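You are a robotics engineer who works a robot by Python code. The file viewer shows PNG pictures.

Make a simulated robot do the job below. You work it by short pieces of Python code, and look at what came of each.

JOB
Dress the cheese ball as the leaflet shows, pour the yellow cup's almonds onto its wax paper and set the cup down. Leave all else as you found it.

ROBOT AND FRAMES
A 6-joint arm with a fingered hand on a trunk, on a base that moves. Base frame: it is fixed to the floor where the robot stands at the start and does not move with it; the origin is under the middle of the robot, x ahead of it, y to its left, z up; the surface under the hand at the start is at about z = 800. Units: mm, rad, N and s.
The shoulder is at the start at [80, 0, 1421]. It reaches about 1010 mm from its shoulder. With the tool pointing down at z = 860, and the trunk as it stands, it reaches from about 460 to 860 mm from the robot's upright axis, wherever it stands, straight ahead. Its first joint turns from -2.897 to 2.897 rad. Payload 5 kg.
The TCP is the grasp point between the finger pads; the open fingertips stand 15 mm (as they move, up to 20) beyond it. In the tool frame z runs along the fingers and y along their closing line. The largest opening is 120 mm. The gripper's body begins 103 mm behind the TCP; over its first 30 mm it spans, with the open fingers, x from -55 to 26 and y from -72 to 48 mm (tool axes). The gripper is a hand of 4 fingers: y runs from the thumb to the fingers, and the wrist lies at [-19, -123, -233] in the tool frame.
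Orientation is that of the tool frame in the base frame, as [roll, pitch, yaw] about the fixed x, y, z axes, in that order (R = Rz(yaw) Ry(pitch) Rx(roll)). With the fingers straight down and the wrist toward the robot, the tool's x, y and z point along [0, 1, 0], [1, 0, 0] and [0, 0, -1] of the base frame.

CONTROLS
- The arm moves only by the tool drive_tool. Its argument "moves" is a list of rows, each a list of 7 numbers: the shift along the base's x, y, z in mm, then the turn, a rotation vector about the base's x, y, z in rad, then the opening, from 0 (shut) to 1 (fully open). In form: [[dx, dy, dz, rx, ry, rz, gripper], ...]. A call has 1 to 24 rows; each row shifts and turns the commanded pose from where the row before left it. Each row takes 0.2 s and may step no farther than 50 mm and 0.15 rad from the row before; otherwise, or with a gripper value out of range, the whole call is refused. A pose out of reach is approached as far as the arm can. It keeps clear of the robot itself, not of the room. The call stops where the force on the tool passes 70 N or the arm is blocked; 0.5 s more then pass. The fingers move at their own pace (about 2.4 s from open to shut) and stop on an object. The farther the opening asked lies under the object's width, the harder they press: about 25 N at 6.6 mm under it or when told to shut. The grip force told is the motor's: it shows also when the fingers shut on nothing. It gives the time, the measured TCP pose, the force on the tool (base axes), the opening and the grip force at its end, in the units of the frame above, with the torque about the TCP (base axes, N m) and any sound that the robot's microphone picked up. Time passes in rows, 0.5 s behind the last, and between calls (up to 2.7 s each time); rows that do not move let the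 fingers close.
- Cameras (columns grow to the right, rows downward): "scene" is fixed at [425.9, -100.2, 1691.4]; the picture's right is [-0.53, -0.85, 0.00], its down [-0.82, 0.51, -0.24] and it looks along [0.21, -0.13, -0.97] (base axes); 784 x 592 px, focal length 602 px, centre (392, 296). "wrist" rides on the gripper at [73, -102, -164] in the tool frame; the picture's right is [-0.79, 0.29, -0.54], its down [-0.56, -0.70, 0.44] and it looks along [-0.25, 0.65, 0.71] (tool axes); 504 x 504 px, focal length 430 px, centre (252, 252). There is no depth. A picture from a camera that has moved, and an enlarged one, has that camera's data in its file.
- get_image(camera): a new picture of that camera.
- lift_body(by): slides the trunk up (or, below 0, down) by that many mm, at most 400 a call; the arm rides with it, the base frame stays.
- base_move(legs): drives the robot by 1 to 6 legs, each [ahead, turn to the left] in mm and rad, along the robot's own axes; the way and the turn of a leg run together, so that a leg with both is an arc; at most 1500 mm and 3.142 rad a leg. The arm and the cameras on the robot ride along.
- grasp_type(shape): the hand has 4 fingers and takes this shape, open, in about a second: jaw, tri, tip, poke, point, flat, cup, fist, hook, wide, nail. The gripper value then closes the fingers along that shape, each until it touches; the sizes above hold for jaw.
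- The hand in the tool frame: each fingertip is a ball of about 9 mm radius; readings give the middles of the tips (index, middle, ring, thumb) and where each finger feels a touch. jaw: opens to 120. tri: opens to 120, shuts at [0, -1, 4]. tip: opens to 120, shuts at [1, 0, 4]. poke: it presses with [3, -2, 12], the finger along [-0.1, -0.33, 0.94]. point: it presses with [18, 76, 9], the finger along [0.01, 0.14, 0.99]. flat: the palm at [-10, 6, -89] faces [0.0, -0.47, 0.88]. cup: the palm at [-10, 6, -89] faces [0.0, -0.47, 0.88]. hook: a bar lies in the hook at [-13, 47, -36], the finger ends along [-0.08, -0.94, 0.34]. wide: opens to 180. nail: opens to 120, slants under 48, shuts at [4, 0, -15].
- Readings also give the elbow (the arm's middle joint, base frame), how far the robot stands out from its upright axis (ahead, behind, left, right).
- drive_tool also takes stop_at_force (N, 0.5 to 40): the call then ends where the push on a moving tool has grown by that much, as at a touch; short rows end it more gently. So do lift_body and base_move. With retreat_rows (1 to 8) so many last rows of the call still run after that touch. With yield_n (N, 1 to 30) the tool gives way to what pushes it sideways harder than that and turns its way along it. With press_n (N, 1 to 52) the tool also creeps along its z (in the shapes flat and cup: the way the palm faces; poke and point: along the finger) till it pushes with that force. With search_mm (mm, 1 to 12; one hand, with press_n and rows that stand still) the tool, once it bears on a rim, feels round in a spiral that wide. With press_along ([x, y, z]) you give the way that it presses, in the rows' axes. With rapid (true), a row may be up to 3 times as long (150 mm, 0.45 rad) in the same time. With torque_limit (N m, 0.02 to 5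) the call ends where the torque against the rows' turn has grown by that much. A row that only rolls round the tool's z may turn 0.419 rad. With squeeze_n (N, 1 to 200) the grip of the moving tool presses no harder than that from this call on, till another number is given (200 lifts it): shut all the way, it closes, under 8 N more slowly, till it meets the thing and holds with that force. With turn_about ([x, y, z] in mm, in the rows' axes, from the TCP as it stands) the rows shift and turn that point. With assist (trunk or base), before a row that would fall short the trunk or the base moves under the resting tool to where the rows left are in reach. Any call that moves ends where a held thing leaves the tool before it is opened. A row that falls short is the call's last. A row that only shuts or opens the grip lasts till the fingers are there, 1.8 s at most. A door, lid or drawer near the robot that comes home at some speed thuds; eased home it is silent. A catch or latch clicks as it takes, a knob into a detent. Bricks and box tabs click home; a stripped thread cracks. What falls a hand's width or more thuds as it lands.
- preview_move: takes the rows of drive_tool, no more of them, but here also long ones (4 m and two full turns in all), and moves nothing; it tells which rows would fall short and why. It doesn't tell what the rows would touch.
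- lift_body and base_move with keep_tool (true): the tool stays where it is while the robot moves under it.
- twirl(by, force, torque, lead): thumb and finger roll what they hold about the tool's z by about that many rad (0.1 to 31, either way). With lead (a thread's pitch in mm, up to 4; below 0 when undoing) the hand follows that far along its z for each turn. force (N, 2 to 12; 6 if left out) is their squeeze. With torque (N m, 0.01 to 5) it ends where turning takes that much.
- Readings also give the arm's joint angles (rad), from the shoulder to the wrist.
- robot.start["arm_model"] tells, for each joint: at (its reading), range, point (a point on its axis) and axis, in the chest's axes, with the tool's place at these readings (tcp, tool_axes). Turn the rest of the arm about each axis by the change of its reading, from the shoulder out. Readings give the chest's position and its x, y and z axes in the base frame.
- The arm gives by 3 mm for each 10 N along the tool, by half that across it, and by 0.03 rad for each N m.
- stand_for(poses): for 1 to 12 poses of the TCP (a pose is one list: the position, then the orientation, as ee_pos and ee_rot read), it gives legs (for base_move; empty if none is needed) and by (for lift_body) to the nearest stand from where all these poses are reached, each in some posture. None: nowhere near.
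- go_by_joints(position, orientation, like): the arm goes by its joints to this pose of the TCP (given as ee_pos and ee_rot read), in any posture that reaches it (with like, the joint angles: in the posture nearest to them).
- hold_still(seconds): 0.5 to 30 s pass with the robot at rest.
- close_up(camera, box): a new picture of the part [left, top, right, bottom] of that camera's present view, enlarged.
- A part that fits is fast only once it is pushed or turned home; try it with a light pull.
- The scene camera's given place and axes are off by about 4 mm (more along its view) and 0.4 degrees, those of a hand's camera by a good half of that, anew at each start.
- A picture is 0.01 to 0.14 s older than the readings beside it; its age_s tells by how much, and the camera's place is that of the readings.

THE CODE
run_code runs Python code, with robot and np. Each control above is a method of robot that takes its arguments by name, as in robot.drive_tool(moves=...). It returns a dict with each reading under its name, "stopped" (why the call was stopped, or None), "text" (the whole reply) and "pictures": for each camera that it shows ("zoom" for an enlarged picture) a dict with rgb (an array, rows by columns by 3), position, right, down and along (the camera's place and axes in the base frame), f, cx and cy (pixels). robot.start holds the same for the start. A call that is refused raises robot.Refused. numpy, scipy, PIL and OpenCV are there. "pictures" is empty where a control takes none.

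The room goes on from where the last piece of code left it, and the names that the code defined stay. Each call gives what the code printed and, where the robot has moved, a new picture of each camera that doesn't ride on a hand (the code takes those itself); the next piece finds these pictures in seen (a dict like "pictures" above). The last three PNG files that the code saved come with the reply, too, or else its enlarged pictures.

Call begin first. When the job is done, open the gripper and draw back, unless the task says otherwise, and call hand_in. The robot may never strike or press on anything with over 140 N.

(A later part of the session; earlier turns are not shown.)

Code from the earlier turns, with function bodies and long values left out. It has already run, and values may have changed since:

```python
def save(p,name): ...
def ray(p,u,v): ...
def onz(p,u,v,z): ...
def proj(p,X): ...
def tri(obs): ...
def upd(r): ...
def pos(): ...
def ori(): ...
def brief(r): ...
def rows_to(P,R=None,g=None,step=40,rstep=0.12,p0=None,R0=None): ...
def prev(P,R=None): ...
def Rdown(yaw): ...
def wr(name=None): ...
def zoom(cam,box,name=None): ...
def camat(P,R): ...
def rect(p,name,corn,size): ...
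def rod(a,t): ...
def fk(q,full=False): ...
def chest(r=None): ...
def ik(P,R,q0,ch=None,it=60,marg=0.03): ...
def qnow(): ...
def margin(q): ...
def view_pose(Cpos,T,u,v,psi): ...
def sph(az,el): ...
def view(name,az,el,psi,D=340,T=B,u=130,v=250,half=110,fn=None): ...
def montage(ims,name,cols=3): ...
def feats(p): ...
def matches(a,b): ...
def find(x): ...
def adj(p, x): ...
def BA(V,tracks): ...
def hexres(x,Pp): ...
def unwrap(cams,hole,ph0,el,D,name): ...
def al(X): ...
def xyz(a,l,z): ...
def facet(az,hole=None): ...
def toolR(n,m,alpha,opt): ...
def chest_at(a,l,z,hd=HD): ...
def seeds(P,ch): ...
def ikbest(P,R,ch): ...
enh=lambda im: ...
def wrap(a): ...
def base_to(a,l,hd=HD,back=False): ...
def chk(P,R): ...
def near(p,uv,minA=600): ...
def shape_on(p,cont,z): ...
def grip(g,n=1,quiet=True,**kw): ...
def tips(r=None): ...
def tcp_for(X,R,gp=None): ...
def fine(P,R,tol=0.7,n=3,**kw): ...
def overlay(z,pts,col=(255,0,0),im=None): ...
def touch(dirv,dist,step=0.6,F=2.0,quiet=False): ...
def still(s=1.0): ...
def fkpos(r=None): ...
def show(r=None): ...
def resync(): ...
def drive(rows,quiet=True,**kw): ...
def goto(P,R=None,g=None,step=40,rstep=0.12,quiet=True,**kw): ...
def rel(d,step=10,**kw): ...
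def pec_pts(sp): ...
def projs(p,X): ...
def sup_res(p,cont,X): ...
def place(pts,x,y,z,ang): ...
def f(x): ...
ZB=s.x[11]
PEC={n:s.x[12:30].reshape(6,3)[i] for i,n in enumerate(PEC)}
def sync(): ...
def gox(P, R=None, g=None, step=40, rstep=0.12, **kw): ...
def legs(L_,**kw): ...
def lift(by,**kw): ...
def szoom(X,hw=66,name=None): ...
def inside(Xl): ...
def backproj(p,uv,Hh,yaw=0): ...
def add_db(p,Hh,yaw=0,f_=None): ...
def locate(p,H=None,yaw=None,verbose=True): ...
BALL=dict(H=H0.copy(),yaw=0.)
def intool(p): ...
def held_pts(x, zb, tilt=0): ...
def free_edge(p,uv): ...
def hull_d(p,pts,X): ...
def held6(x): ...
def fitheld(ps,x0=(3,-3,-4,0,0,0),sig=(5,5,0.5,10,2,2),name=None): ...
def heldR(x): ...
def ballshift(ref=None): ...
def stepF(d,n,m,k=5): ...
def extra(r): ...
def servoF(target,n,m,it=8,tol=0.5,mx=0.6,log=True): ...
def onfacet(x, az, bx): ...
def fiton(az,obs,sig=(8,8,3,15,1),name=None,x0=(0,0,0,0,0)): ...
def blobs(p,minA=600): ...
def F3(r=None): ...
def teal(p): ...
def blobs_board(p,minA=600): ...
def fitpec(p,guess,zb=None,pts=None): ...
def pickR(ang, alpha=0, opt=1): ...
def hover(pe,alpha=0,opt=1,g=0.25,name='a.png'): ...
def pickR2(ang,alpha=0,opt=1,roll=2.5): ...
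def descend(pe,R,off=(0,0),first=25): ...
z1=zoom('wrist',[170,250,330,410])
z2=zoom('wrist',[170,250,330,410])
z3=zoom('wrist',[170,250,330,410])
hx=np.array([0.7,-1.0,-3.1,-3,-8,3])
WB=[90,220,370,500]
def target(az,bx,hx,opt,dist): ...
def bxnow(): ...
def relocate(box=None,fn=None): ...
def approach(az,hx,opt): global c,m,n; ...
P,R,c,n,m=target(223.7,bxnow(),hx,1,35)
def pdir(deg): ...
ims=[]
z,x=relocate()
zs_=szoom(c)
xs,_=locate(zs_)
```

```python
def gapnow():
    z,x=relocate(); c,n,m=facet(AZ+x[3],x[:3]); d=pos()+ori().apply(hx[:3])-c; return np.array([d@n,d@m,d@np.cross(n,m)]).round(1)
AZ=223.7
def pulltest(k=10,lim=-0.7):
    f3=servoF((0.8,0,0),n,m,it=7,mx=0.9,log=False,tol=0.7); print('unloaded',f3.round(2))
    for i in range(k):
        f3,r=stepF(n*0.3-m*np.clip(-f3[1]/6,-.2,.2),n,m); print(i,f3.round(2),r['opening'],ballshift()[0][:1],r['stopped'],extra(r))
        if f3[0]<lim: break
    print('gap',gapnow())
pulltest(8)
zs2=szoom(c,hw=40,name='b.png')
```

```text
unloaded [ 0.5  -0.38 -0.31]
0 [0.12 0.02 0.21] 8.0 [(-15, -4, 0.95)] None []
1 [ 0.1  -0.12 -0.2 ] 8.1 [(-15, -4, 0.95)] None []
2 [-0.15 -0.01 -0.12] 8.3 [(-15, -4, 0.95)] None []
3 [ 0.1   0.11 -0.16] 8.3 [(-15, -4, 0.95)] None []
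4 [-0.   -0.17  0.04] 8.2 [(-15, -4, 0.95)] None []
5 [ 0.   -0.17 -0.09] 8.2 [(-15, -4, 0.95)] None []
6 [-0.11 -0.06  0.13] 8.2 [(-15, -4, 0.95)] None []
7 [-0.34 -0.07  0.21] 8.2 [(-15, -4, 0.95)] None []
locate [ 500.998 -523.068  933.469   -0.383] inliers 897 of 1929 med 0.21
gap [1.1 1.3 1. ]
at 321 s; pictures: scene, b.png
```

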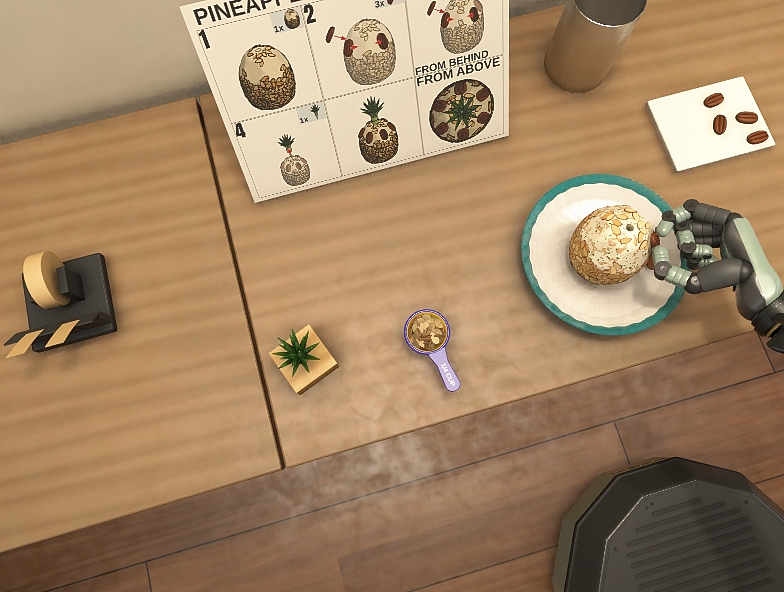

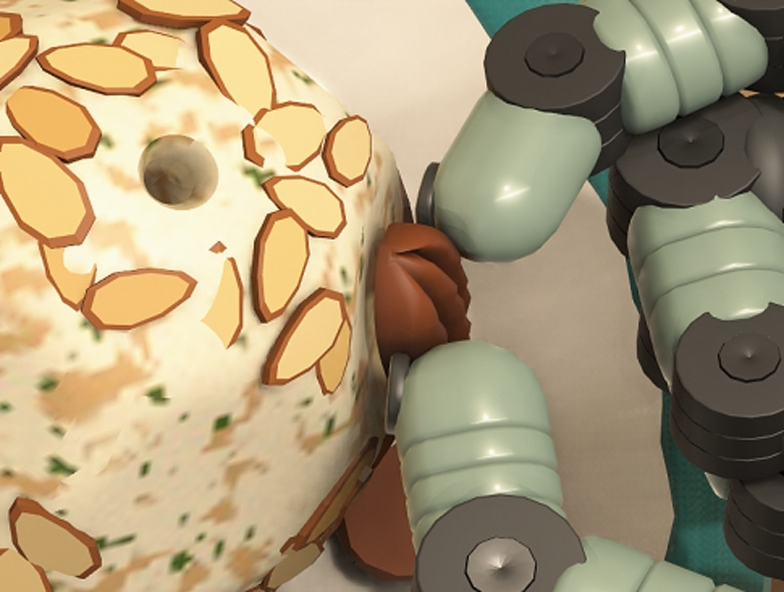

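```python
def hv(f3): return 'h %.1f v %.1f'%(.866*f3[0]-.5*f3[1],.5*f3[0]+.866*f3[1])
def pecgap():
    z=zoom('scene',[620,215,690,268]); return z['rgb']
z,x=relocate(); P,R,c,n,m=target(AZ,x,hx,1,1.0); r=gox(P,R,step=1)
r=touch(-n,5,step=0.4,F=1.8,quiet=True)
ims=[]
for Fp,deg in ((5,33),(9,33),(12,28),(14,28),(16,28)):
    r=drive([[0,0,0,0,0,0,0]]*10,press_n=Fp,press_along=pdir(deg)); f3=F3()
    print(Fp,f3,hv(f3),r['opening'],r['touch'],ballshift()[0][:2],extra(r),r['ee_pos'])
    ims.append(pecgap())
    if r['stopped']: break
montage(ims[1:],'b.png',2)
z,x=relocate(); zs_=szoom(c); xs,_=locate(zs_); print(fiton(223.7,[(z,x),(zs_,xs)],name='a.png'))
```

```text
locate [ 501.008 -523.043  933.477   -0.337] inliers 919 of 1990 med 0.22
clock:323.4 | ee_pos:[474.1, -549.5, 902.1] | ee_rot:[-3.09, -1.185, 0.64] | ft_force:[-0.1, -0.7, 1.6] | moment:[-0.04, 0.01, 0.05] | opening:8.2 | grip_force:14.0 | joint angles:[-0.131, 0.005, 0.0, 1.388, 0.822, -0.208, 0.483] | elbow:[-98.3, -547.3, 1072.2] | STOP: stopped in row 8: the force on the tool changed by as much as was asked; the commanded pose now lies on the row's line, as far along as the tool got
    touch: [[-0.7, 6.1, -5.8], -, -, [-2.4, -11.8, -6.0]] / joints allow a turn about the tool's z of: [0.0, 0.0] / stopped in row 8: the force on the tool changed by as much as was asked; the commanded pose now lies on the row's line, as far along as the tool got
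5 [ 3.64  2.22 -0.01] h 2.0 v 3.7 8.2 [[-1.2, 5.9, -5.8], None, None, [-2.6, -11.6, -6.5]] [(-16, -4, 0.93), (-15, -5, 0.88)] [] [474.4, -549.4, 902.0]
9 [6.79 5.12 0.44] h 3.3 v 7.8 8.8 [[-1.2, 5.8, -6.5], None, None, [-2.5, -13.3, -5.9]] [(-17, -5, 0.97), (-16, -5, 0.91)] [] [475.1, -549.8, 902.3]
12 [9.46 5.83 0.56] h 5.3 v 9.8 10.0 [[0.7, 5.9, -7.4], None, None, [-0.7, -12.6, -5.9]] [(-20, -6, 0.94), (-19, -6, 0.85)] [] [475.4, -549.4, 901.2]
14 [10.63  8.71  1.21] h 4.9 v 12.9 11.1 [[-0.8, 5.5, -7.1], None, None, [-0.9, -12.9, -7.6]] [(-20, -6, 0.93), (-20, -7, 0.85)] [] [477.3, -548.3, 900.3]
16 [11.42  8.74  1.72] h 5.5 v 13.3 11.1 [[-1.3, 5.7, -7.3], None, None, [0.1, -13.6, -8.6]] [(-41, -13, 0.85), (-40, -14, 0.73)] [] [476.9, -546.9, 893.3]
locate [ 504.179 -518.059  932.123   -0.946] inliers 1001 of 2066 med 0.2
locate [ 503.626 -510.713  942.172   -0.674] inliers 1310 of 5337 med 0.18
(array([-10.4,  -1.5,   0.2,   6.1,  -1.3]), np.float64(0.19))
at 335 s; pictures: scene, b.png, a.png
```

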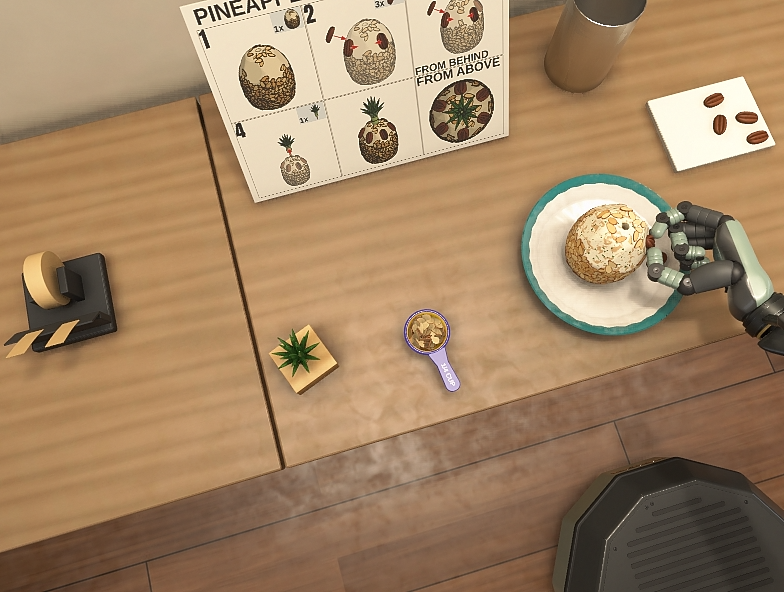

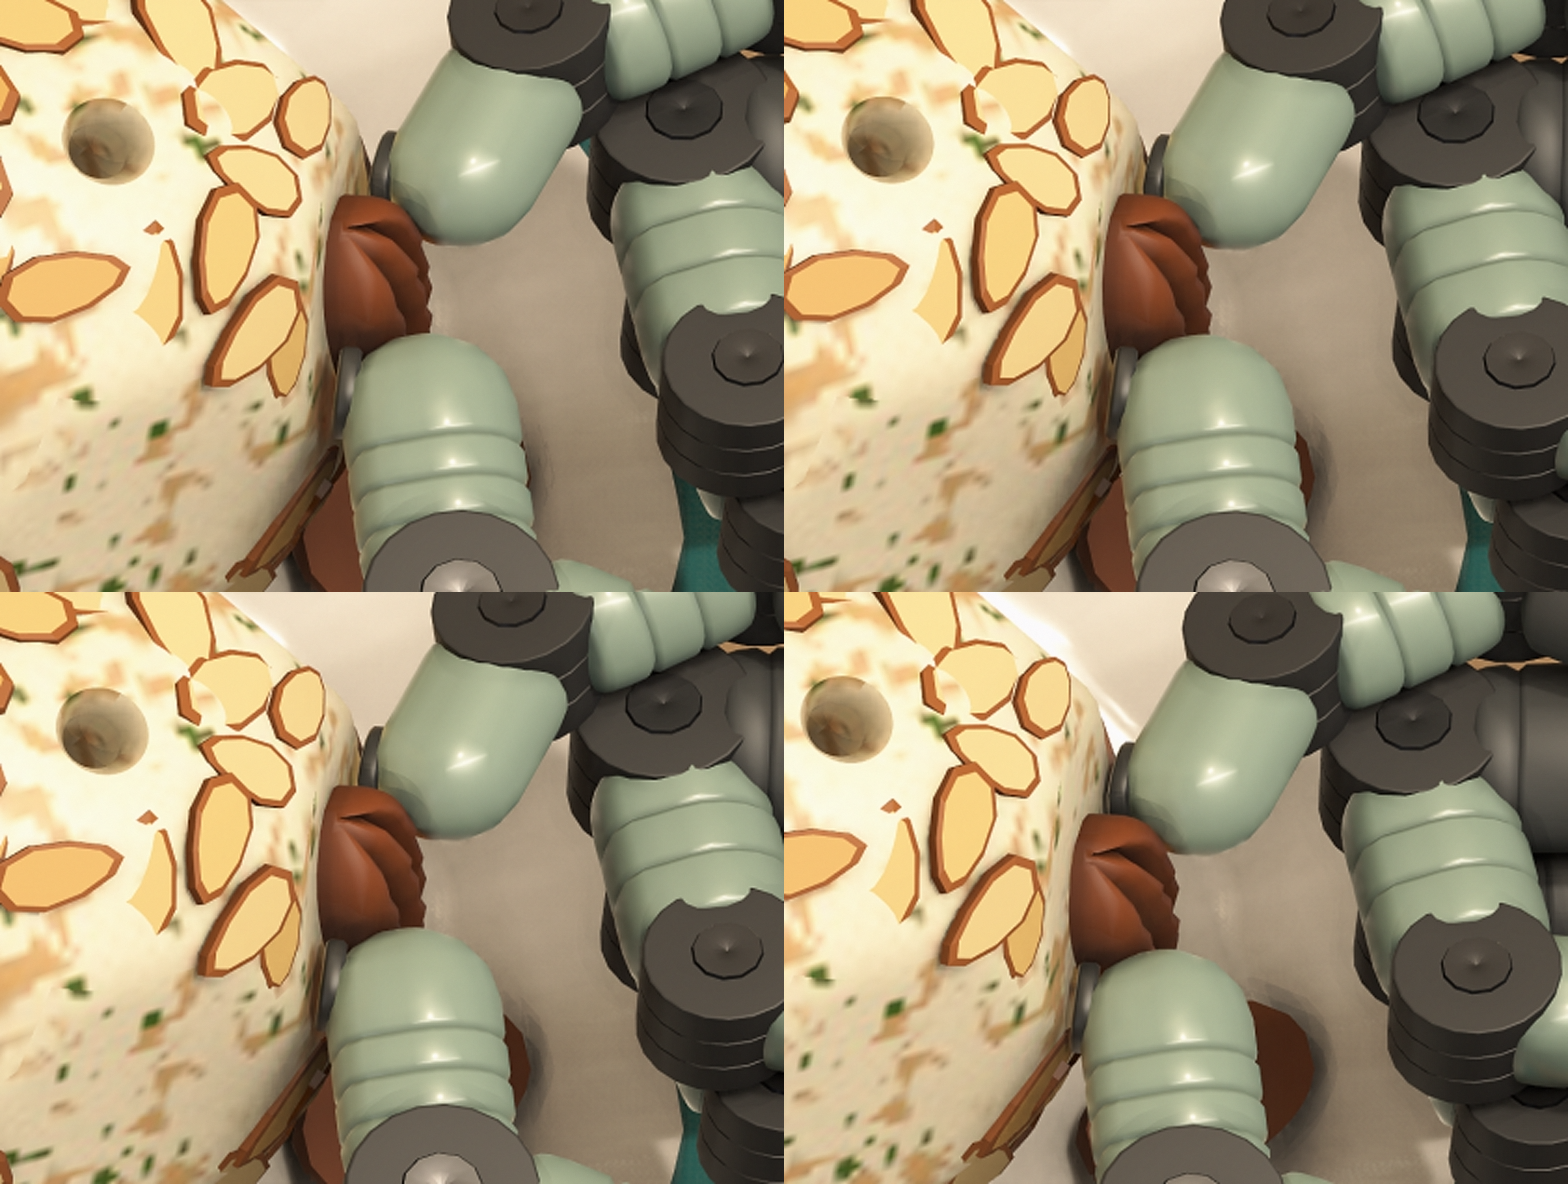

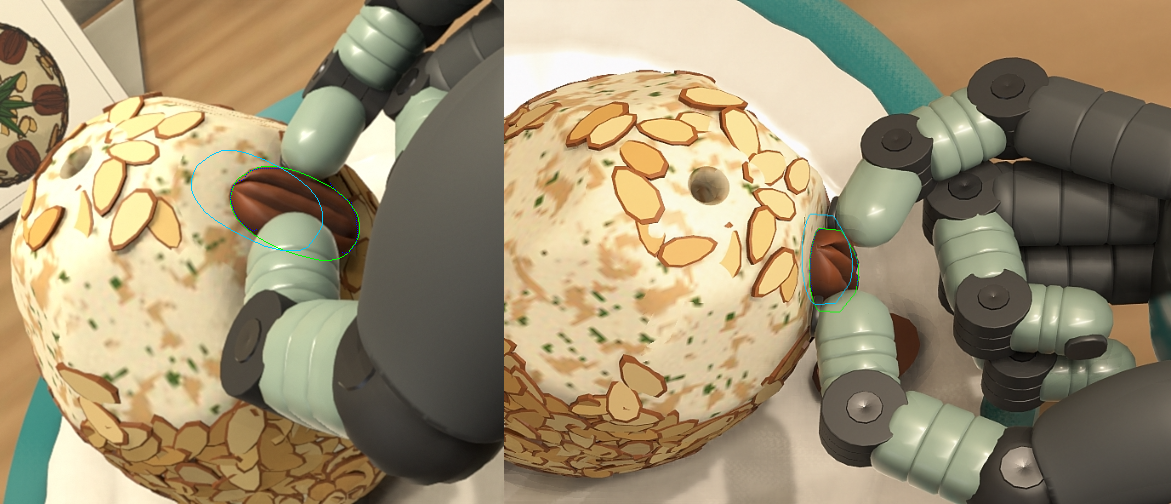

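```python
r=drive([[0,0,0,0,0,0,0]]*8,press_n=5,press_along=pdir(35)); print(F3())
pulltest(6)
r=rel(n*25,step=5); show()
z=zoom('wrist',[170,250,330,410]); print(fitheld([z],x0=hx,sig=(5,5,1,10,10,3),name='a.png'))
LS=zoom('scene',[340,90,420,170],'b.png'); LT=zoom('scene',[420,70,504,150],'c.png')
```

```text
[5.16 0.99 0.07]
unloaded [ 0.67 -0.38  0.15]
0 [ 0.59 -1.08  0.23] 9.5 [(-48, -15, 0.78)] None []
1 [-0.01 -0.25  0.03] 9.2 [(-47, -15, 0.78)] None []
2 [-0.02  0.08  0.13] 9.2 [(-47, -15, 0.78)] None []
3 [0.12 0.09 0.11] 9.2 [(-47, -15, 0.78)] None []
4 [ 0.06  0.08 -0.16] 9.2 [(-47, -15, 0.78)] None []
5 [0.14 0.23 0.07] 9.2 [(-47, -15, 0.78)] None []
locate [ 506.012 -516.319  933.517   -1.3  ] inliers 979 of 2049 med 0.19
gap [  0.4 -11.4  -2.6]
[459.4, -561.1, 907.8] F [0.2, -1.6, 0.4] op 9.2 gf 13.2 (array([  5.5,  12.6, -14.3]), array([  3.4, -18.9, -16. ])) touch [[-1.0, 6.3, -7.0], None, None, [-1.0, -11.7, -6.7]] None
(array([ 2.737,  0.208, -5.787, -2.645, -8.626,  4.579]), np.float64(0.09))
at 351 s; pictures: scene, a.png, b.png, c.png
```

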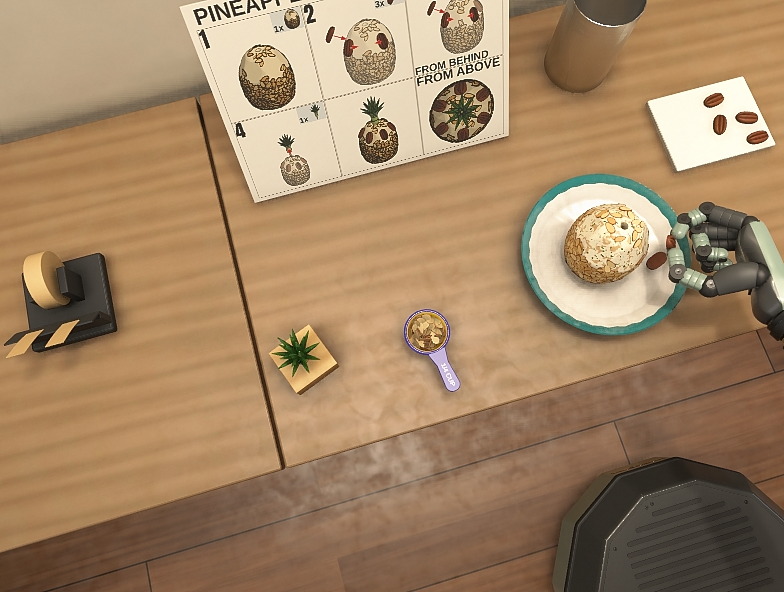

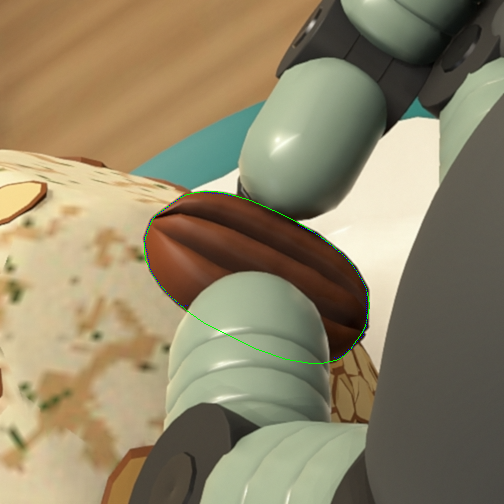

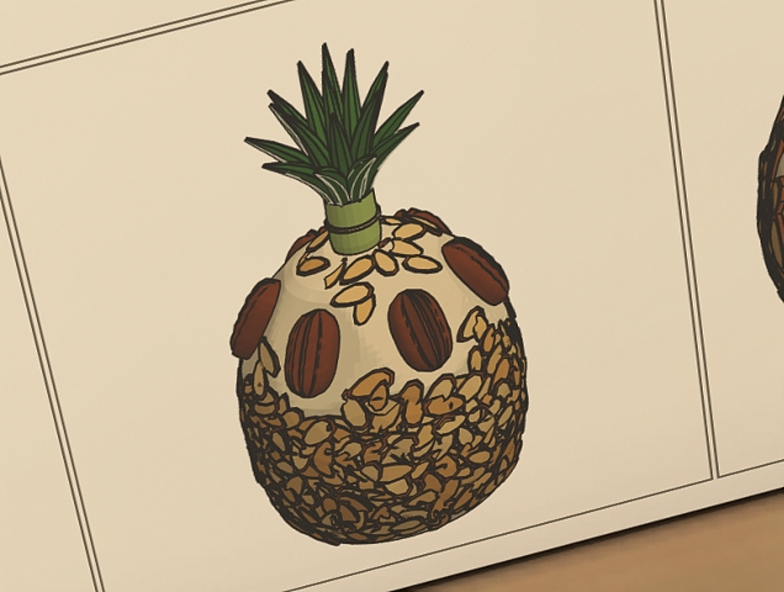

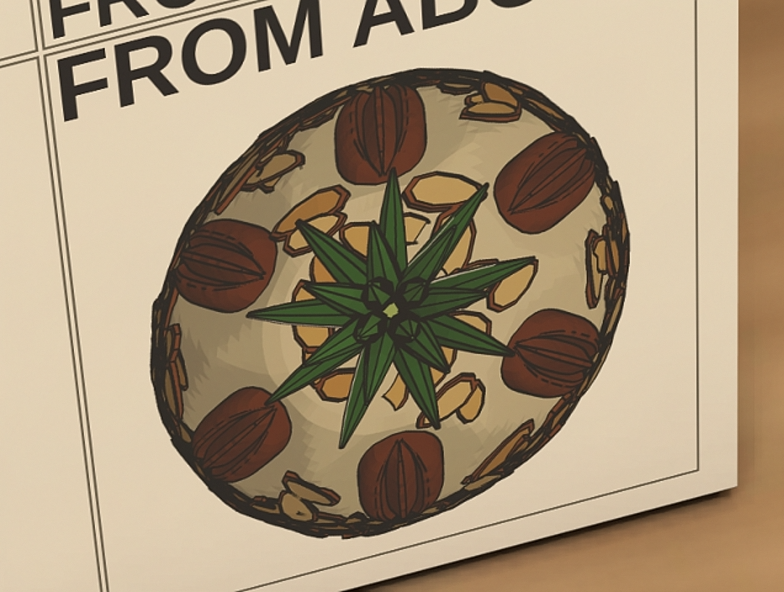

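```python
r=rel([0,-30,60]); r=goto([490,-700,980],pickR2(60,8,-1),step=25,rstep=0.08); r=legs([[100,0]])
hx=np.array([2.7,0,-5.5,-2.6,-8.6,4])
Rb=pickR(60)*heldR(hx).inv(); Xb=np.array([572,-756,ZB])
r=goto(tcp_for(Xb+[0,0,40],Rb,hx[:3]),Rb,step=25); r=goto(tcp_for(Xb+[0,0,5],Rb,hx[:3]),Rb,step=8,stop_at_force=3)
r=touch([0,0,-1],10,step=0.4,F=2.0,quiet=True); r=still(1); show()
r=drive([[0,0,0,0,0,0,0]]*3,squeeze_n=2); show()
r=drive([[0,0,0,0,0,0,0.24]]*3); show()
r=rel([0,0,15]); PEC['P1']=np.array([572,-756,60.])
pe=hover(PEC['P1'],g=0.24)
```

```text
base [  37.549 -560.594    0.   ] -15.928226704636888 None
clock:364.3 | ee_pos:[571.4, -756.8, 809.3] | ee_rot:[3.07, -0.153, 1.012] | ft_force:[0.7, 0.7, 1.4] | moment:[0.04, 0.02, -0.01] | opening:7.9 | grip_force:13.7 | joint angles:[0.051, 0.314, 0.0, 1.141, -0.058, -0.728, 0.316] | elbow:[110.2, -621.7, 1106.3] | STOP: stopped in row 10: the force on the tool changed by as much as was asked; the commanded pose now lies on the row's line, as far along as the tool got
    touch: [[-1.3, 6.3, -5.9], -, -, [-2.8, -11.3, -5.4]] / joints allow a turn about the tool's z of: [1.396, -1.222] / stopped in row 10: the force on the tool changed by as much as was asked; the commanded pose now lies on the row's line, as far along as the tool got
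[571.5, -756.9, 809.2] F [-0.16, 0.04, 1.12] op 7.9 gf 13.7 (array([  5. ,  12.6, -12.4]), array([  2. , -18.9, -16.1])) touch [[-1.1, 5.1, -6.0], None, None, [-1.9, -12.4, -6.2]] None
[571.4, -756.9, 809.0] F [0.09, -0.14, 0.75] op 10.0 gf 2.6 (array([  4.8,  11.6, -13.8]), array([  3.1, -20.2, -16.5])) touch [[-0.1, 5.9, -7.1], None, None, [-0.7, -13.2, -6.5]] None
[571.5, -756.9, 808.9] F [0.0, 0.02, 0.33] op 29.9 gf 0.0 (array([  4.2,  23.9, -15.7]), array([  3. , -24.8, -16.8])) touch None None
pecan [ 570.76  -756.445   58.   ] 0.14024658350634792
at 371 s; pictures: scene, a.png
```

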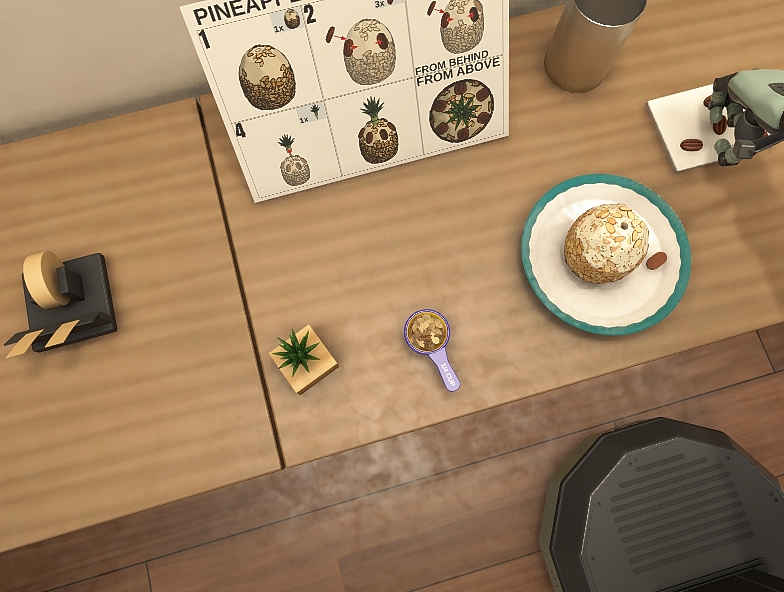

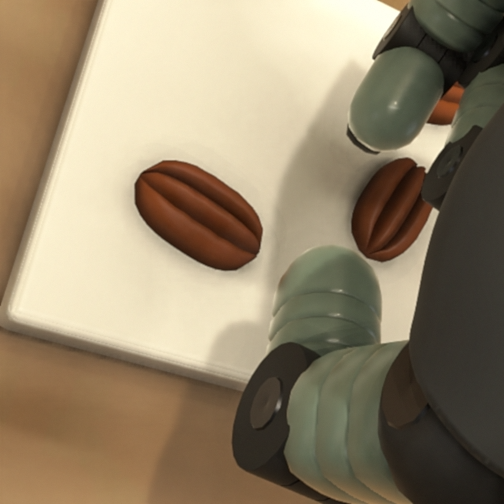

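```python
Rt=pickR2(pe[2],6,-1,roll=1.5); descend(pe,Rt); z0=pos()[2]
r=drive([[0,0,2.2,0,0,0,0.24],[0,0,0,0,0,0,0.24]]); show()
r=drive([[0,0,0,0,0,0,0.0]]*6,squeeze_n=7); r=still(0.5); show()
r=drive([[0,0,0,0,0,0,0.0]]*4,squeeze_n=20); r=still(1); show()
ims=[zoom('wrist',[190,280,310,400])['rgb']]
def mtouch(k=5):
    T=[];Fz=[];zz=[];op=[]
    for i in range(k):
        r=still(0.5); T.append([r['touch'][0],r['touch'][3]]); Fz.append(r['mean force'][2]); zz.append(r['ee_pos'][2]); op.append(r['opening'])
    print('Fz %.1f z %.1f op %.1f'%(np.mean(Fz),np.mean(zz),np.mean(op)),np.mean(T,0).round(1).tolist())
mtouch()
for Fp in(4,8,12):
    r=drive([[0,0,0,0,0,0,0.0]]*8,press_n=Fp,press_along=[0,0,-1]); mtouch(); ims.append(zoom('wrist',[190,280,310,400])['rgb'])
montage(ims,'a.png',2)
r=rel([0,0,10],step=2); mtouch()
```

```text
clock:377.6 | ee_pos:[573.2, -756.4, 806.2] | ee_rot:[3.114, -0.107, 1.012] | ft_force:[0.3, 0.4, 1.0] | moment:[0.02, 0.01, 0.01] | opening:29.1 | grip_force:0.0 | joint angles:[0.035, 0.347, 0.0, 1.105, -0.099, -0.777, 0.328] | elbow:[121.0, -621.5, 1110.4] | STOP: stopped in row 17: the force on the tool changed by as much as was asked; the commanded pose now lies on the row's line, as far along as the tool got
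    touch: [-, -, -, [-2.7, -20.2, -5.6]] / joints allow a turn about the tool's z of: [1.222, -1.222] / stopped in row 17: the force on the tool changed by as much as was asked; the commanded pose now lies on the row's line, as far along as the tool got
[573.1, -756.5, 806.2] F [-0.04, -0.01, 1.14] op 29.1 gf 0.0 (array([  4.2,  23.9, -15.7]), array([  3. , -23.6, -16.2])) touch [None, None, None, [-2.2, -20.6, -7.0]] None
tool point z 810.6314141219822
[573.3, -757.6, 808.3] F [0.5, 0.2, 0.0] op 29.0 gf 0.0 (array([  4.2,  23.9, -15.7]), array([  3. , -23.6, -16.2])) touch None None
[573.4, -757.6, 808.3] F [0.15, 0.13, 0.74] op 11.1 gf 6.8 (array([  5.9,  13.5, -13.9]), array([  2.4, -18.7, -15.7])) touch [[-0.2, 6.2, -6.9], None, None, [-1.7, -11.9, -7.7]] None
[573.4, -757.6, 808.7] F [0.11, -0.28, 1.37] op 7.8 gf 19.6 (array([  8.2,  13.5, -12.7]), array([  3.3, -18. , -15.7])) touch [[2.4, 6.8, -6.2], None, None, [3.3, -12.1, -6.2]] None
Fz 2.1 z 809.4 op 7.5 [[-0.1, 6.0, -5.7], [-0.6, -11.8, -6.0]]
Fz 3.8 z 809.1 op 7.5 [[-1.1, 5.8, -6.1], [-1.9, -12.3, -6.2]]
Fz 7.6 z 808.2 op 8.8 [[4.3, 5.9, -6.1], [5.4, -12.2, -6.8]]
Fz 10.8 z 807.2 op 9.4 [[2.0, 6.0, -7.1], [1.9, -12.8, -6.0]]
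Fz 0.1 z 811.1 op 7.9 [[-0.7, 5.7, -6.4], [-0.7, -12.7, -5.5]]
at 404 s; pictures: scene, a.png
```

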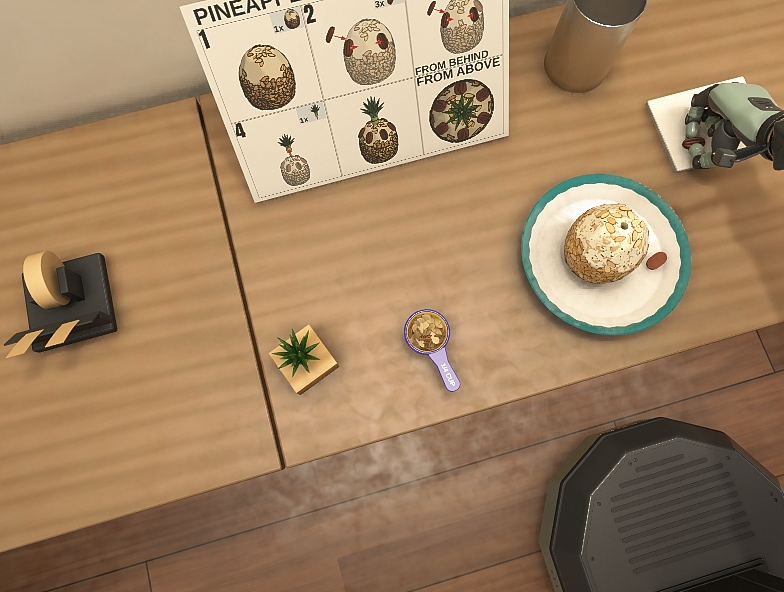

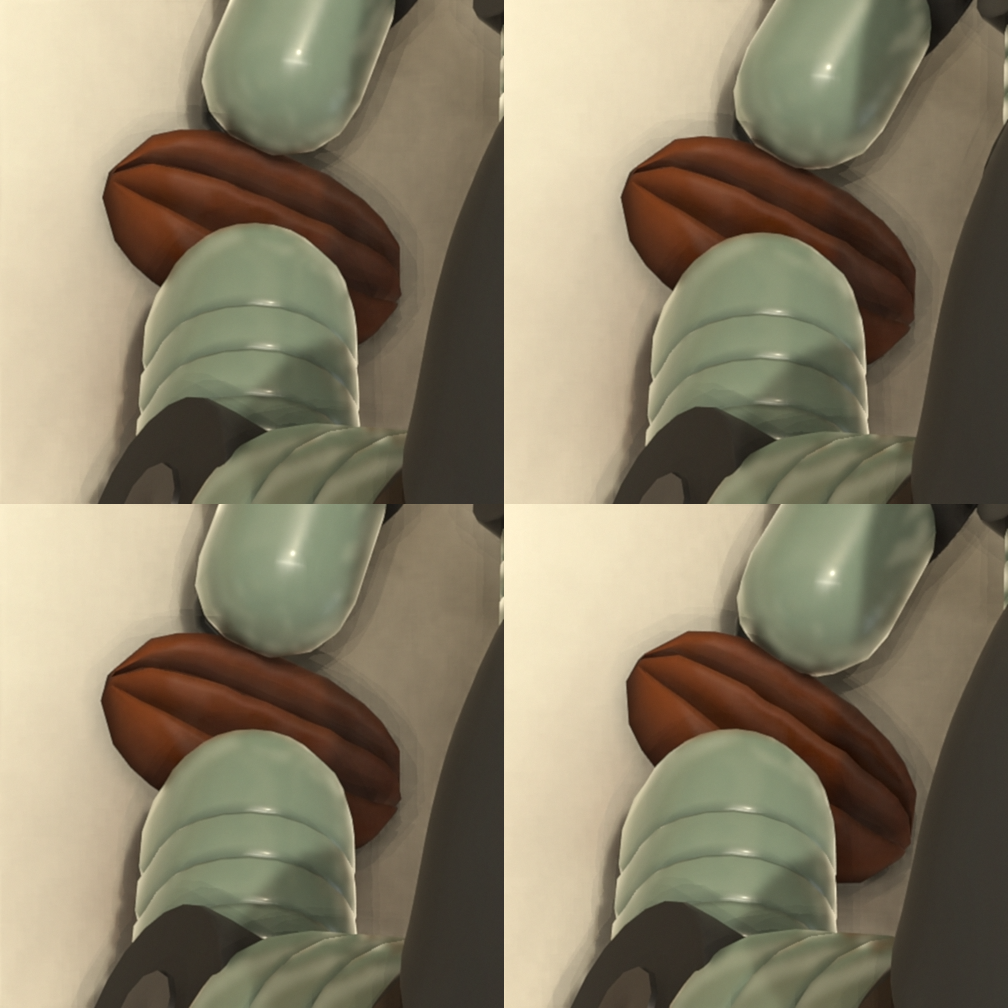

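```python
r=drive([[0,0,0,0,0,0,0.0]]*3,squeeze_n=14)
r=rel([0,0,140],step=20); r=legs([[-100,0]])
z=zoom('wrist',[170,250,330,410]); h_,e=fitheld([z],x0=(0,-1.5,-2.6,0,-6,2),sig=(5,5,0.1,10,5,1),name='c.png'); print(h_,e); hx=h_[:6].copy()
P,R,c,n,m=target(AZ,bxnow(),hx,1,35)
r=goto(P+[0,-40,50],R,step=25,rstep=0.08); r=goto(P,R,step=15); r=still(0.5)
z,x=approach(AZ,hx,1)
zs_=szoom(c); xs,_=locate(zs_); print(fiton(AZ,[(z,x),(zs_,xs)],name='a.png')); zs2=szoom(c,hw=40,name='b.png')
```

```text
base [ -64.028 -558.833    0.   ] -15.813635145610723 None
[ -1.46    2.181  -2.709  -5.621 -24.415   0.93 ] 0.29
locate [ 505.642 -516.827  934.466   -1.309] inliers 610 of 1766 med 0.17
locate [ 505.758 -516.883  933.667   -1.345] inliers 313 of 1514 med 0.21
clock:420.2 | ee_pos:[477.4, -541.1, 909.2] | ee_rot:[-2.495, -1.445, 0.033] | ft_force:[-0.5, -0.5, 0.7] | moment:[0.01, -0.02, -0.01] | opening:7.6 | grip_force:14.0 | joint angles:[-0.138, 0.047, 0.0, 1.171, 2.48, -0.283, -0.951] | elbow:[-81.2, -547.5, 1075.2] | STOP: stopped in row 12: the force on the tool changed by as much as was asked; the commanded pose now lies on the row's line, as far along as the tool got
    touch: [[-0.6, 5.7, -6.1], -, -, [-3.1, -11.4, -5.5]] / joints allow a turn about the tool's z of: [0.0, -0.698] / stopped in row 12: the force on the tool changed by as much as was asked; the commanded pose now lies on the row's line, as far along as the tool got
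[0.64 0.42 0.13]
locate [ 505.541 -516.79   934.06    -1.315] inliers 394 of 1632 med 0.2
off n,m,t 1.0832611620623906 1.2201355864792829 -0.8048551719106761
locate [ 504.629 -509.804  942.279   -1.16 ] inliers 1427 of 5561 med 0.18
(array([ 0.4,  2. ,  0.6, -2.9, -0.6]), np.float64(0.15))
at 421 s; pictures: scene, c.png, a.png, b.png
```

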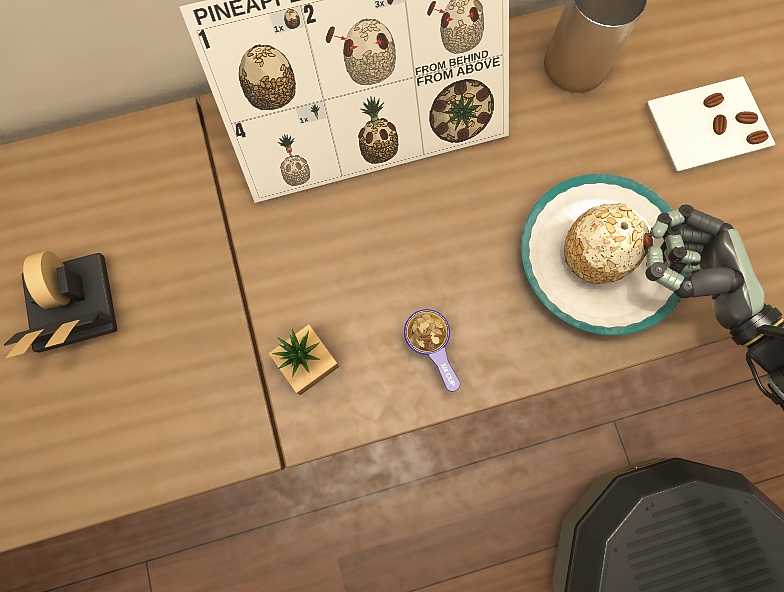

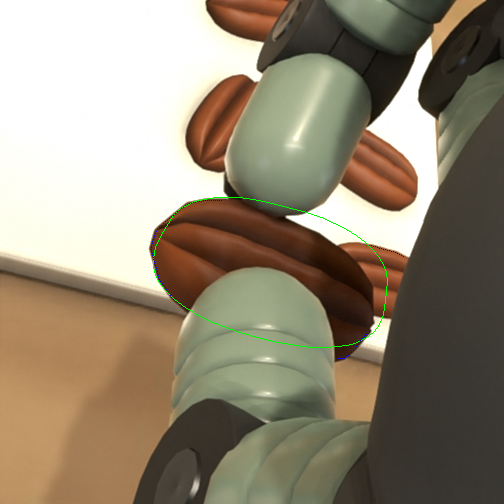

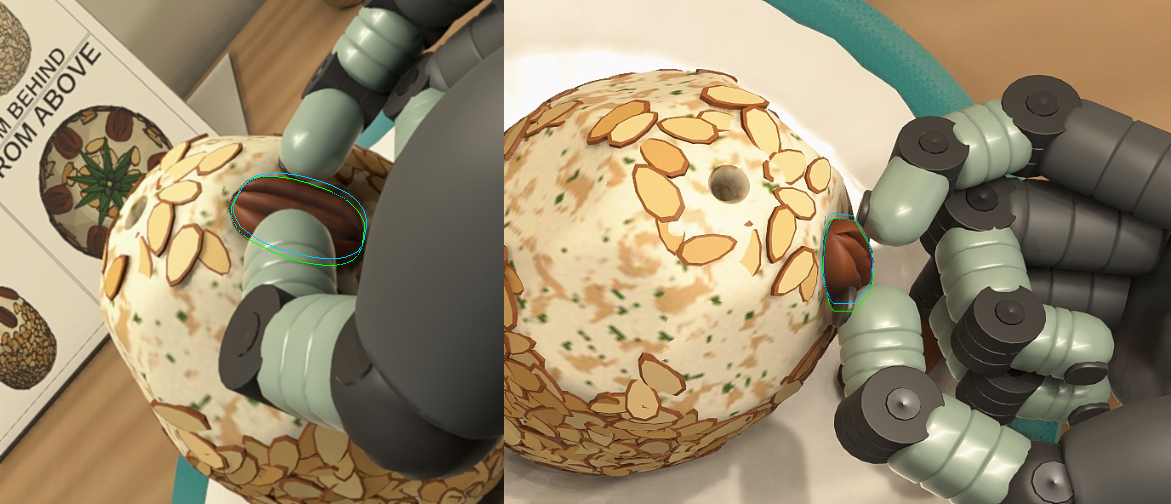

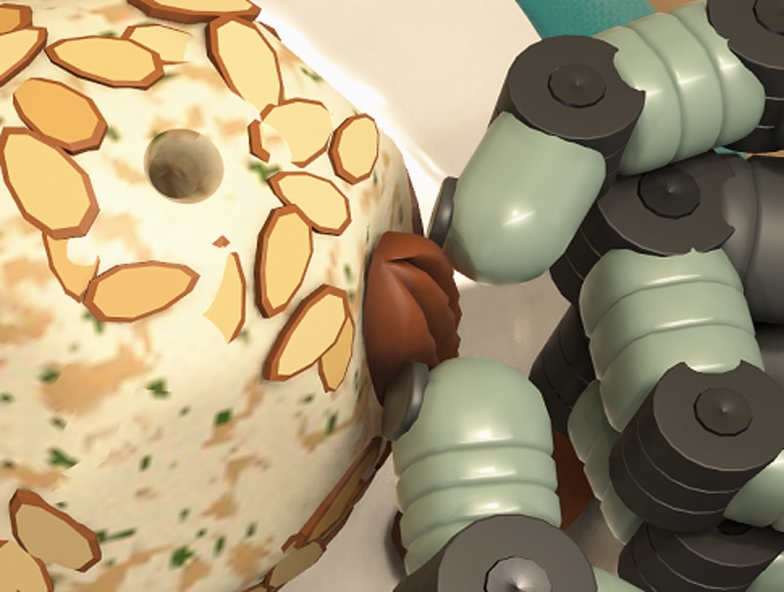

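```python
r=rel(n*4,step=2)
hx=np.array([0.3,-1.3,-2.6,-3,-12,2.])
z,x=relocate(); P,R,c,n,m=target(AZ,x,hx,1,9); r=gox(P,R,step=3,rstep=0.04); r=still(0.5)
z,x=approach(AZ,hx,1)
zs_=szoom(c); xs,_=locate(zs_); print(fiton(AZ,[(z,x),(zs_,xs)],name='a.png'))
ims=[]
for Fp,deg in ((4,30),(7,30),(10,28)):
    r=drive([[0,0,0,0,0,0,0]]*12,press_n=Fp,press_along=pdir(deg)); f3=F3()
    print(Fp,f3,hv(f3),r['opening'],r['touch'],ballshift()[0][:2],extra(r),r['ee_pos'])
r=still(6); print(F3(),extra(r)); ims.append(pecgap())
r=drive([[0,0,0,0,0,0,0]]*8,press_n=3,press_along=pdir(30)); print(F3()); ims.append(pecgap())
r=drive([[0,0,0,0,0,0,0]]*6,squeeze_n=1); print(F3()); show(); ims.append(pecgap())
z,x=relocate(); zs_=szoom(c); xs,_=locate(zs_); print(fiton(AZ,[(z,x),(zs_,xs)],name='a.png'))
montage(ims,'b.png',2)
```

```text
locate [ 504.971 -518.092  934.32    -1.283] inliers 366 of 1482 med 0.21
locate [ 506.141 -516.574  935.048   -1.551] inliers 966 of 1974 med 0.19
locate [ 505.662 -517.     934.125   -1.411] inliers 797 of 1871 med 0.19
clock:428.5 | ee_pos:[476.8, -544.6, 906.0] | ee_rot:[-3.062, -1.254, 0.602] | ft_force:[0.3, -0.6, 0.2] | moment:[-0.03, 0.01, 0.03] | opening:7.6 | grip_force:13.9 | joint angles:[-0.138, 0.014, 0.0, 1.337, 1.246, -0.157, 0.113] | elbow:[-96.7, -547.9, 1074.9] | STOP: stopped in row 8: the force on the tool changed by as much as was asked; the commanded pose now lies on the row's line, as far along as the tool got
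    touch: [[-0.6, 6.2, -6.2], -, -, [-1.3, -12.2, -6.3]] / joints allow a turn about the tool's z of: [0.0, 0.0] / stopped in row 8: the force on the tool changed by as much as was asked; the commanded pose now lies on the row's line, as far along as the tool got
[0.23 0.14 0.08]
locate [ 505.619 -519.253  934.084   -1.655] inliers 714 of 1637 med 0.22
off n,m,t 1.499962317601195 0.45136297298609374 1.8811037082976647
locate [ 504.318 -510.018  942.227   -1.351] inliers 1381 of 5381 med 0.18
(array([-1.3,  0.3,  1. , -2.2,  1.5]), np.float64(0.18))
4 [ 2.99  1.34 -0.4 ] h 1.9 v 2.7 7.9 [[-1.3, 5.9, -6.3], None, None, [-1.0, -11.5, -5.5]] [(-47, -15, 0.74), (-47, -18, 0.66)] [] [477.8, -544.4, 903.1]
7 [5.58 3.49 0.08] h 3.1 v 5.8 9.0 [[0.0, 5.6, -6.2], None, None, [-1.5, -12.2, -6.0]] [(-48, -15, 0.74), (-48, -18, 0.65)] [] [477.2, -543.9, 900.7]
10 [7.85 4.13 0.07] h 4.7 v 7.5 9.8 [[0.9, 5.9, -6.9], None, None, [-1.4, -13.7, -6.2]] [(-52, -16, 0.77), (-51, -19, 0.68)] [] [480.0, -543.7, 901.3]
[8.05 3.81 0.64] []
[ 3.43  2.02 -1.16]
[ 2.91  1.55 -0.76]
[479.7, -543.4, 901.4] F [-0.79, -1.73, 2.8] op 10.0 gf 1.6 (array([  4.6,  13.2, -13.3]), array([  2.9, -18.6, -15.8])) touch [[0.2, 7.1, -7.7], None, None, [-1.6, -12.4, -6.3]] None
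locate [ 506.546 -518.266  933.641   -1.632] inliers 729 of 1770 med 0.21
locate [ 505.745 -508.681  942.166   -1.311] inliers 1292 of 5127 med 0.18
(array([-2.8, -0.5,  0.1,  0.5, -1.4]), np.float64(0.12))
at 447 s; pictures: scene, a.png, b.png
```

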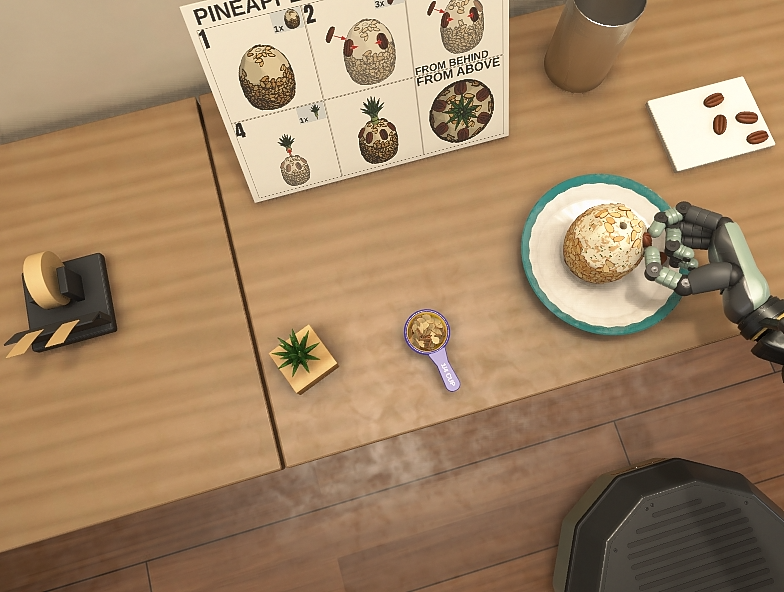

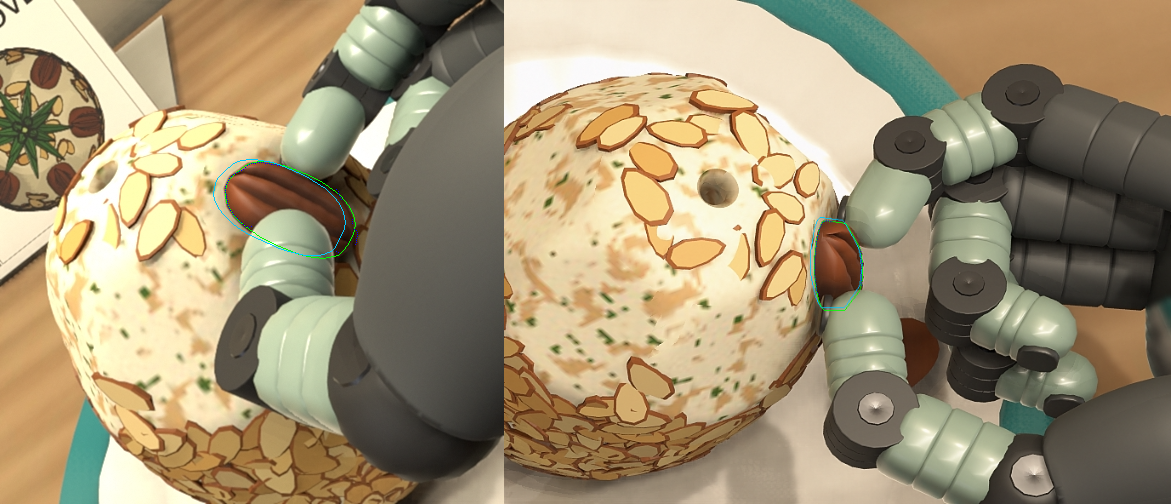

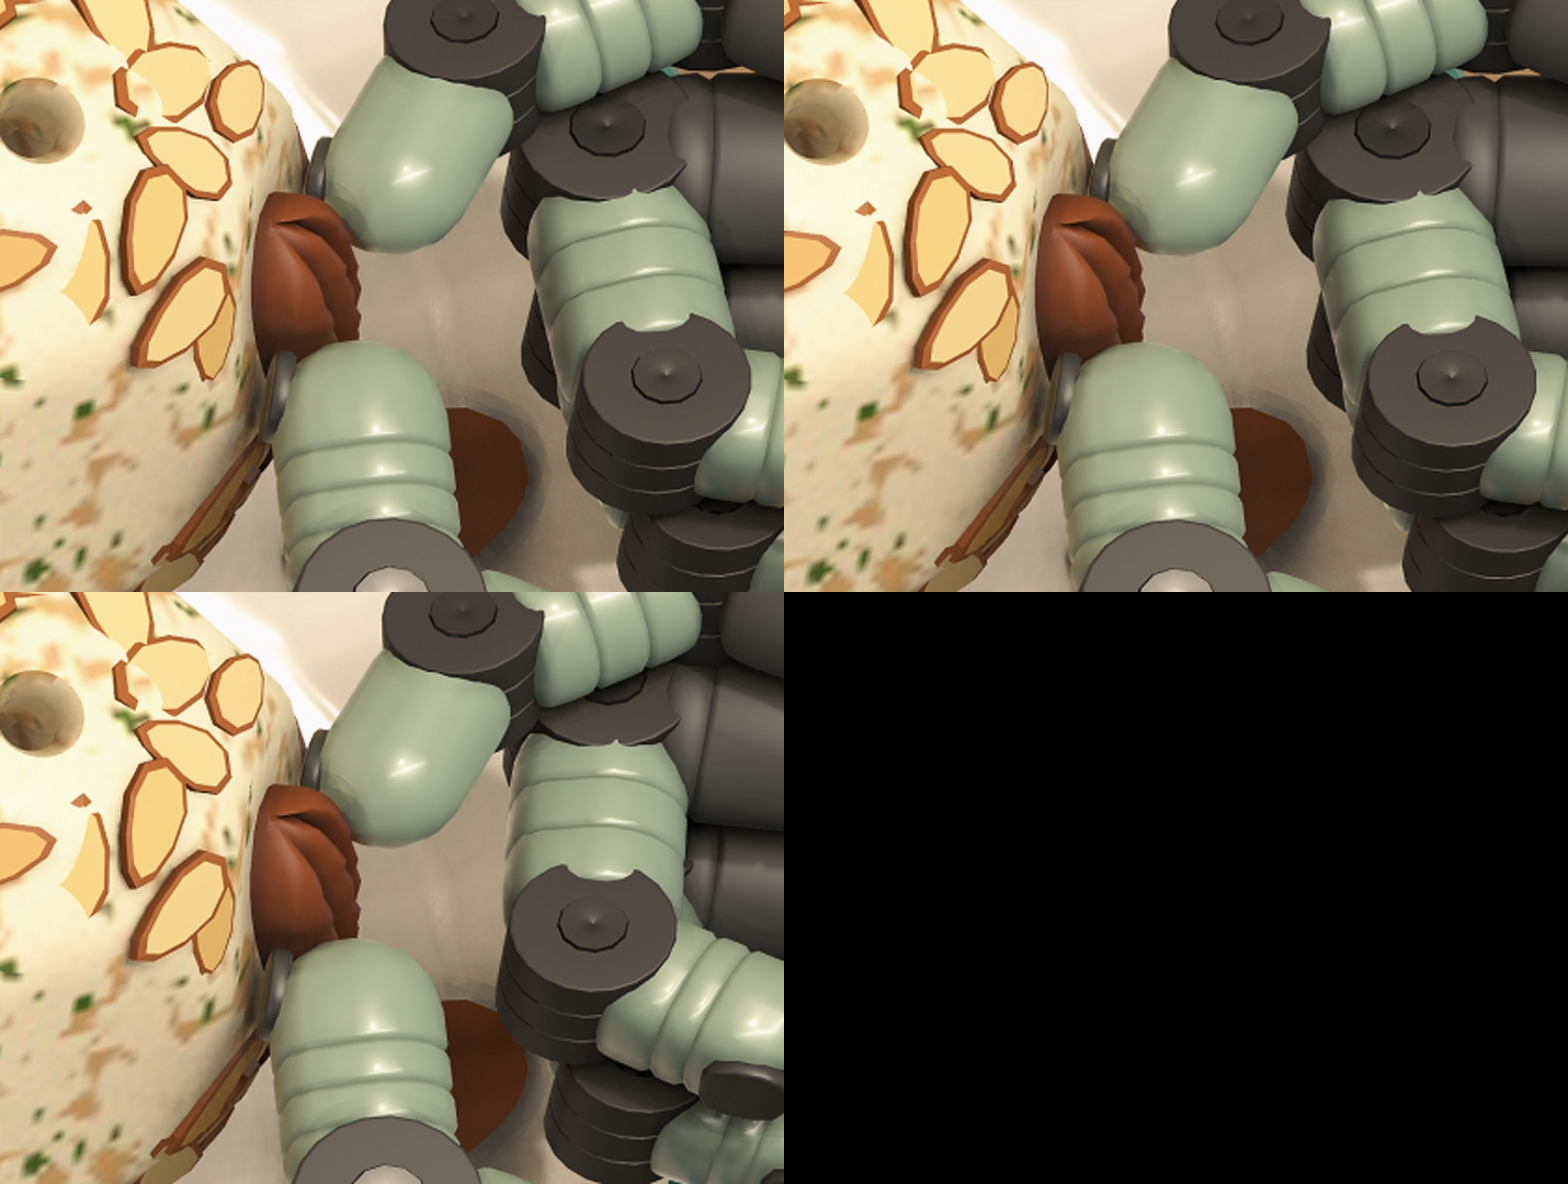

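```python
ims=[]; dv=-np.array(pdir(15))
for i in range(12):
    f3,r=stepF(dv*0.4,n,m,4); print(i,f3.round(2),r['opening'],r['grip_force'],r.get('touch'),r['stopped'])
    if i%3==2: ims.append(pecgap())
    if r['stopped']: break
montage(ims,'b.png',2); print(r['fingertips'])
```

```text
0 [ 0.86  1.27 -0.51] 9.9 0.9 [[0.1, 7.0, -6.6], None, None, [-2.1, -11.9, -6.1]] None
1 [ 0.9   1.31 -0.44] 9.9 0.5 [[0.3, 7.1, -7.1], None, None, [-1.9, -11.7, -6.1]] None
2 [ 0.97  1.15 -0.31] 9.9 0.7 [[0.1, 7.5, -6.5], None, None, [-2.4, -11.4, -5.4]] None
3 [ 0.24  0.12 -0.18] 9.8 1.1 [[-1.4, 7.2, -5.4], None, None, [-3.8, -12.6, -6.2]] None
4 [ 0.24 -0.33  0.08] 9.8 0.9 [[-1.3, 6.7, -6.0], None, None, [-2.9, -11.6, -6.0]] None
5 [ 0.1   0.24 -0.33] 9.8 0.7 [[-1.1, 7.5, -5.5], None, None, [-3.5, -12.0, -6.1]] None
6 [-0.19  0.02 -0.2 ] 9.8 1.5 [[-0.6, 6.6, -6.1], None, None, [-3.1, -11.3, -6.3]] None
7 [-0.11 -0.31  0.03] 9.8 1.3 [[-1.2, 7.0, -5.2], None, None, [-2.5, -11.8, -6.0]] None
8 [-0.19 -0.17 -0.15] 9.8 0.8 [[-0.8, 7.0, -6.8], None, None, [-2.8, -12.6, -5.8]] None
9 [0.15 0.01 0.03] 9.8 0.8 [[-1.2, 7.1, -5.7], None, None, [-3.3, -11.9, -6.3]] None
10 [-0.11 -0.07  0.04] 9.8 0.7 [[-1.1, 6.9, -6.2], None, None, [-3.1, -12.4, -5.2]] None
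11 [-0.19 -0.1   0.08] 9.8 1.7 [[-0.7, 6.2, -5.6], None, None, [-2.8, -11.5, -5.9]] None
[[4.6, 13.2, -13.3], [-11.4, -4.3, -58.7], [-33.1, -7.8, -68.1], [1.8, -18.5, -16.0]]
at 460 s; pictures: scene, b.png
```

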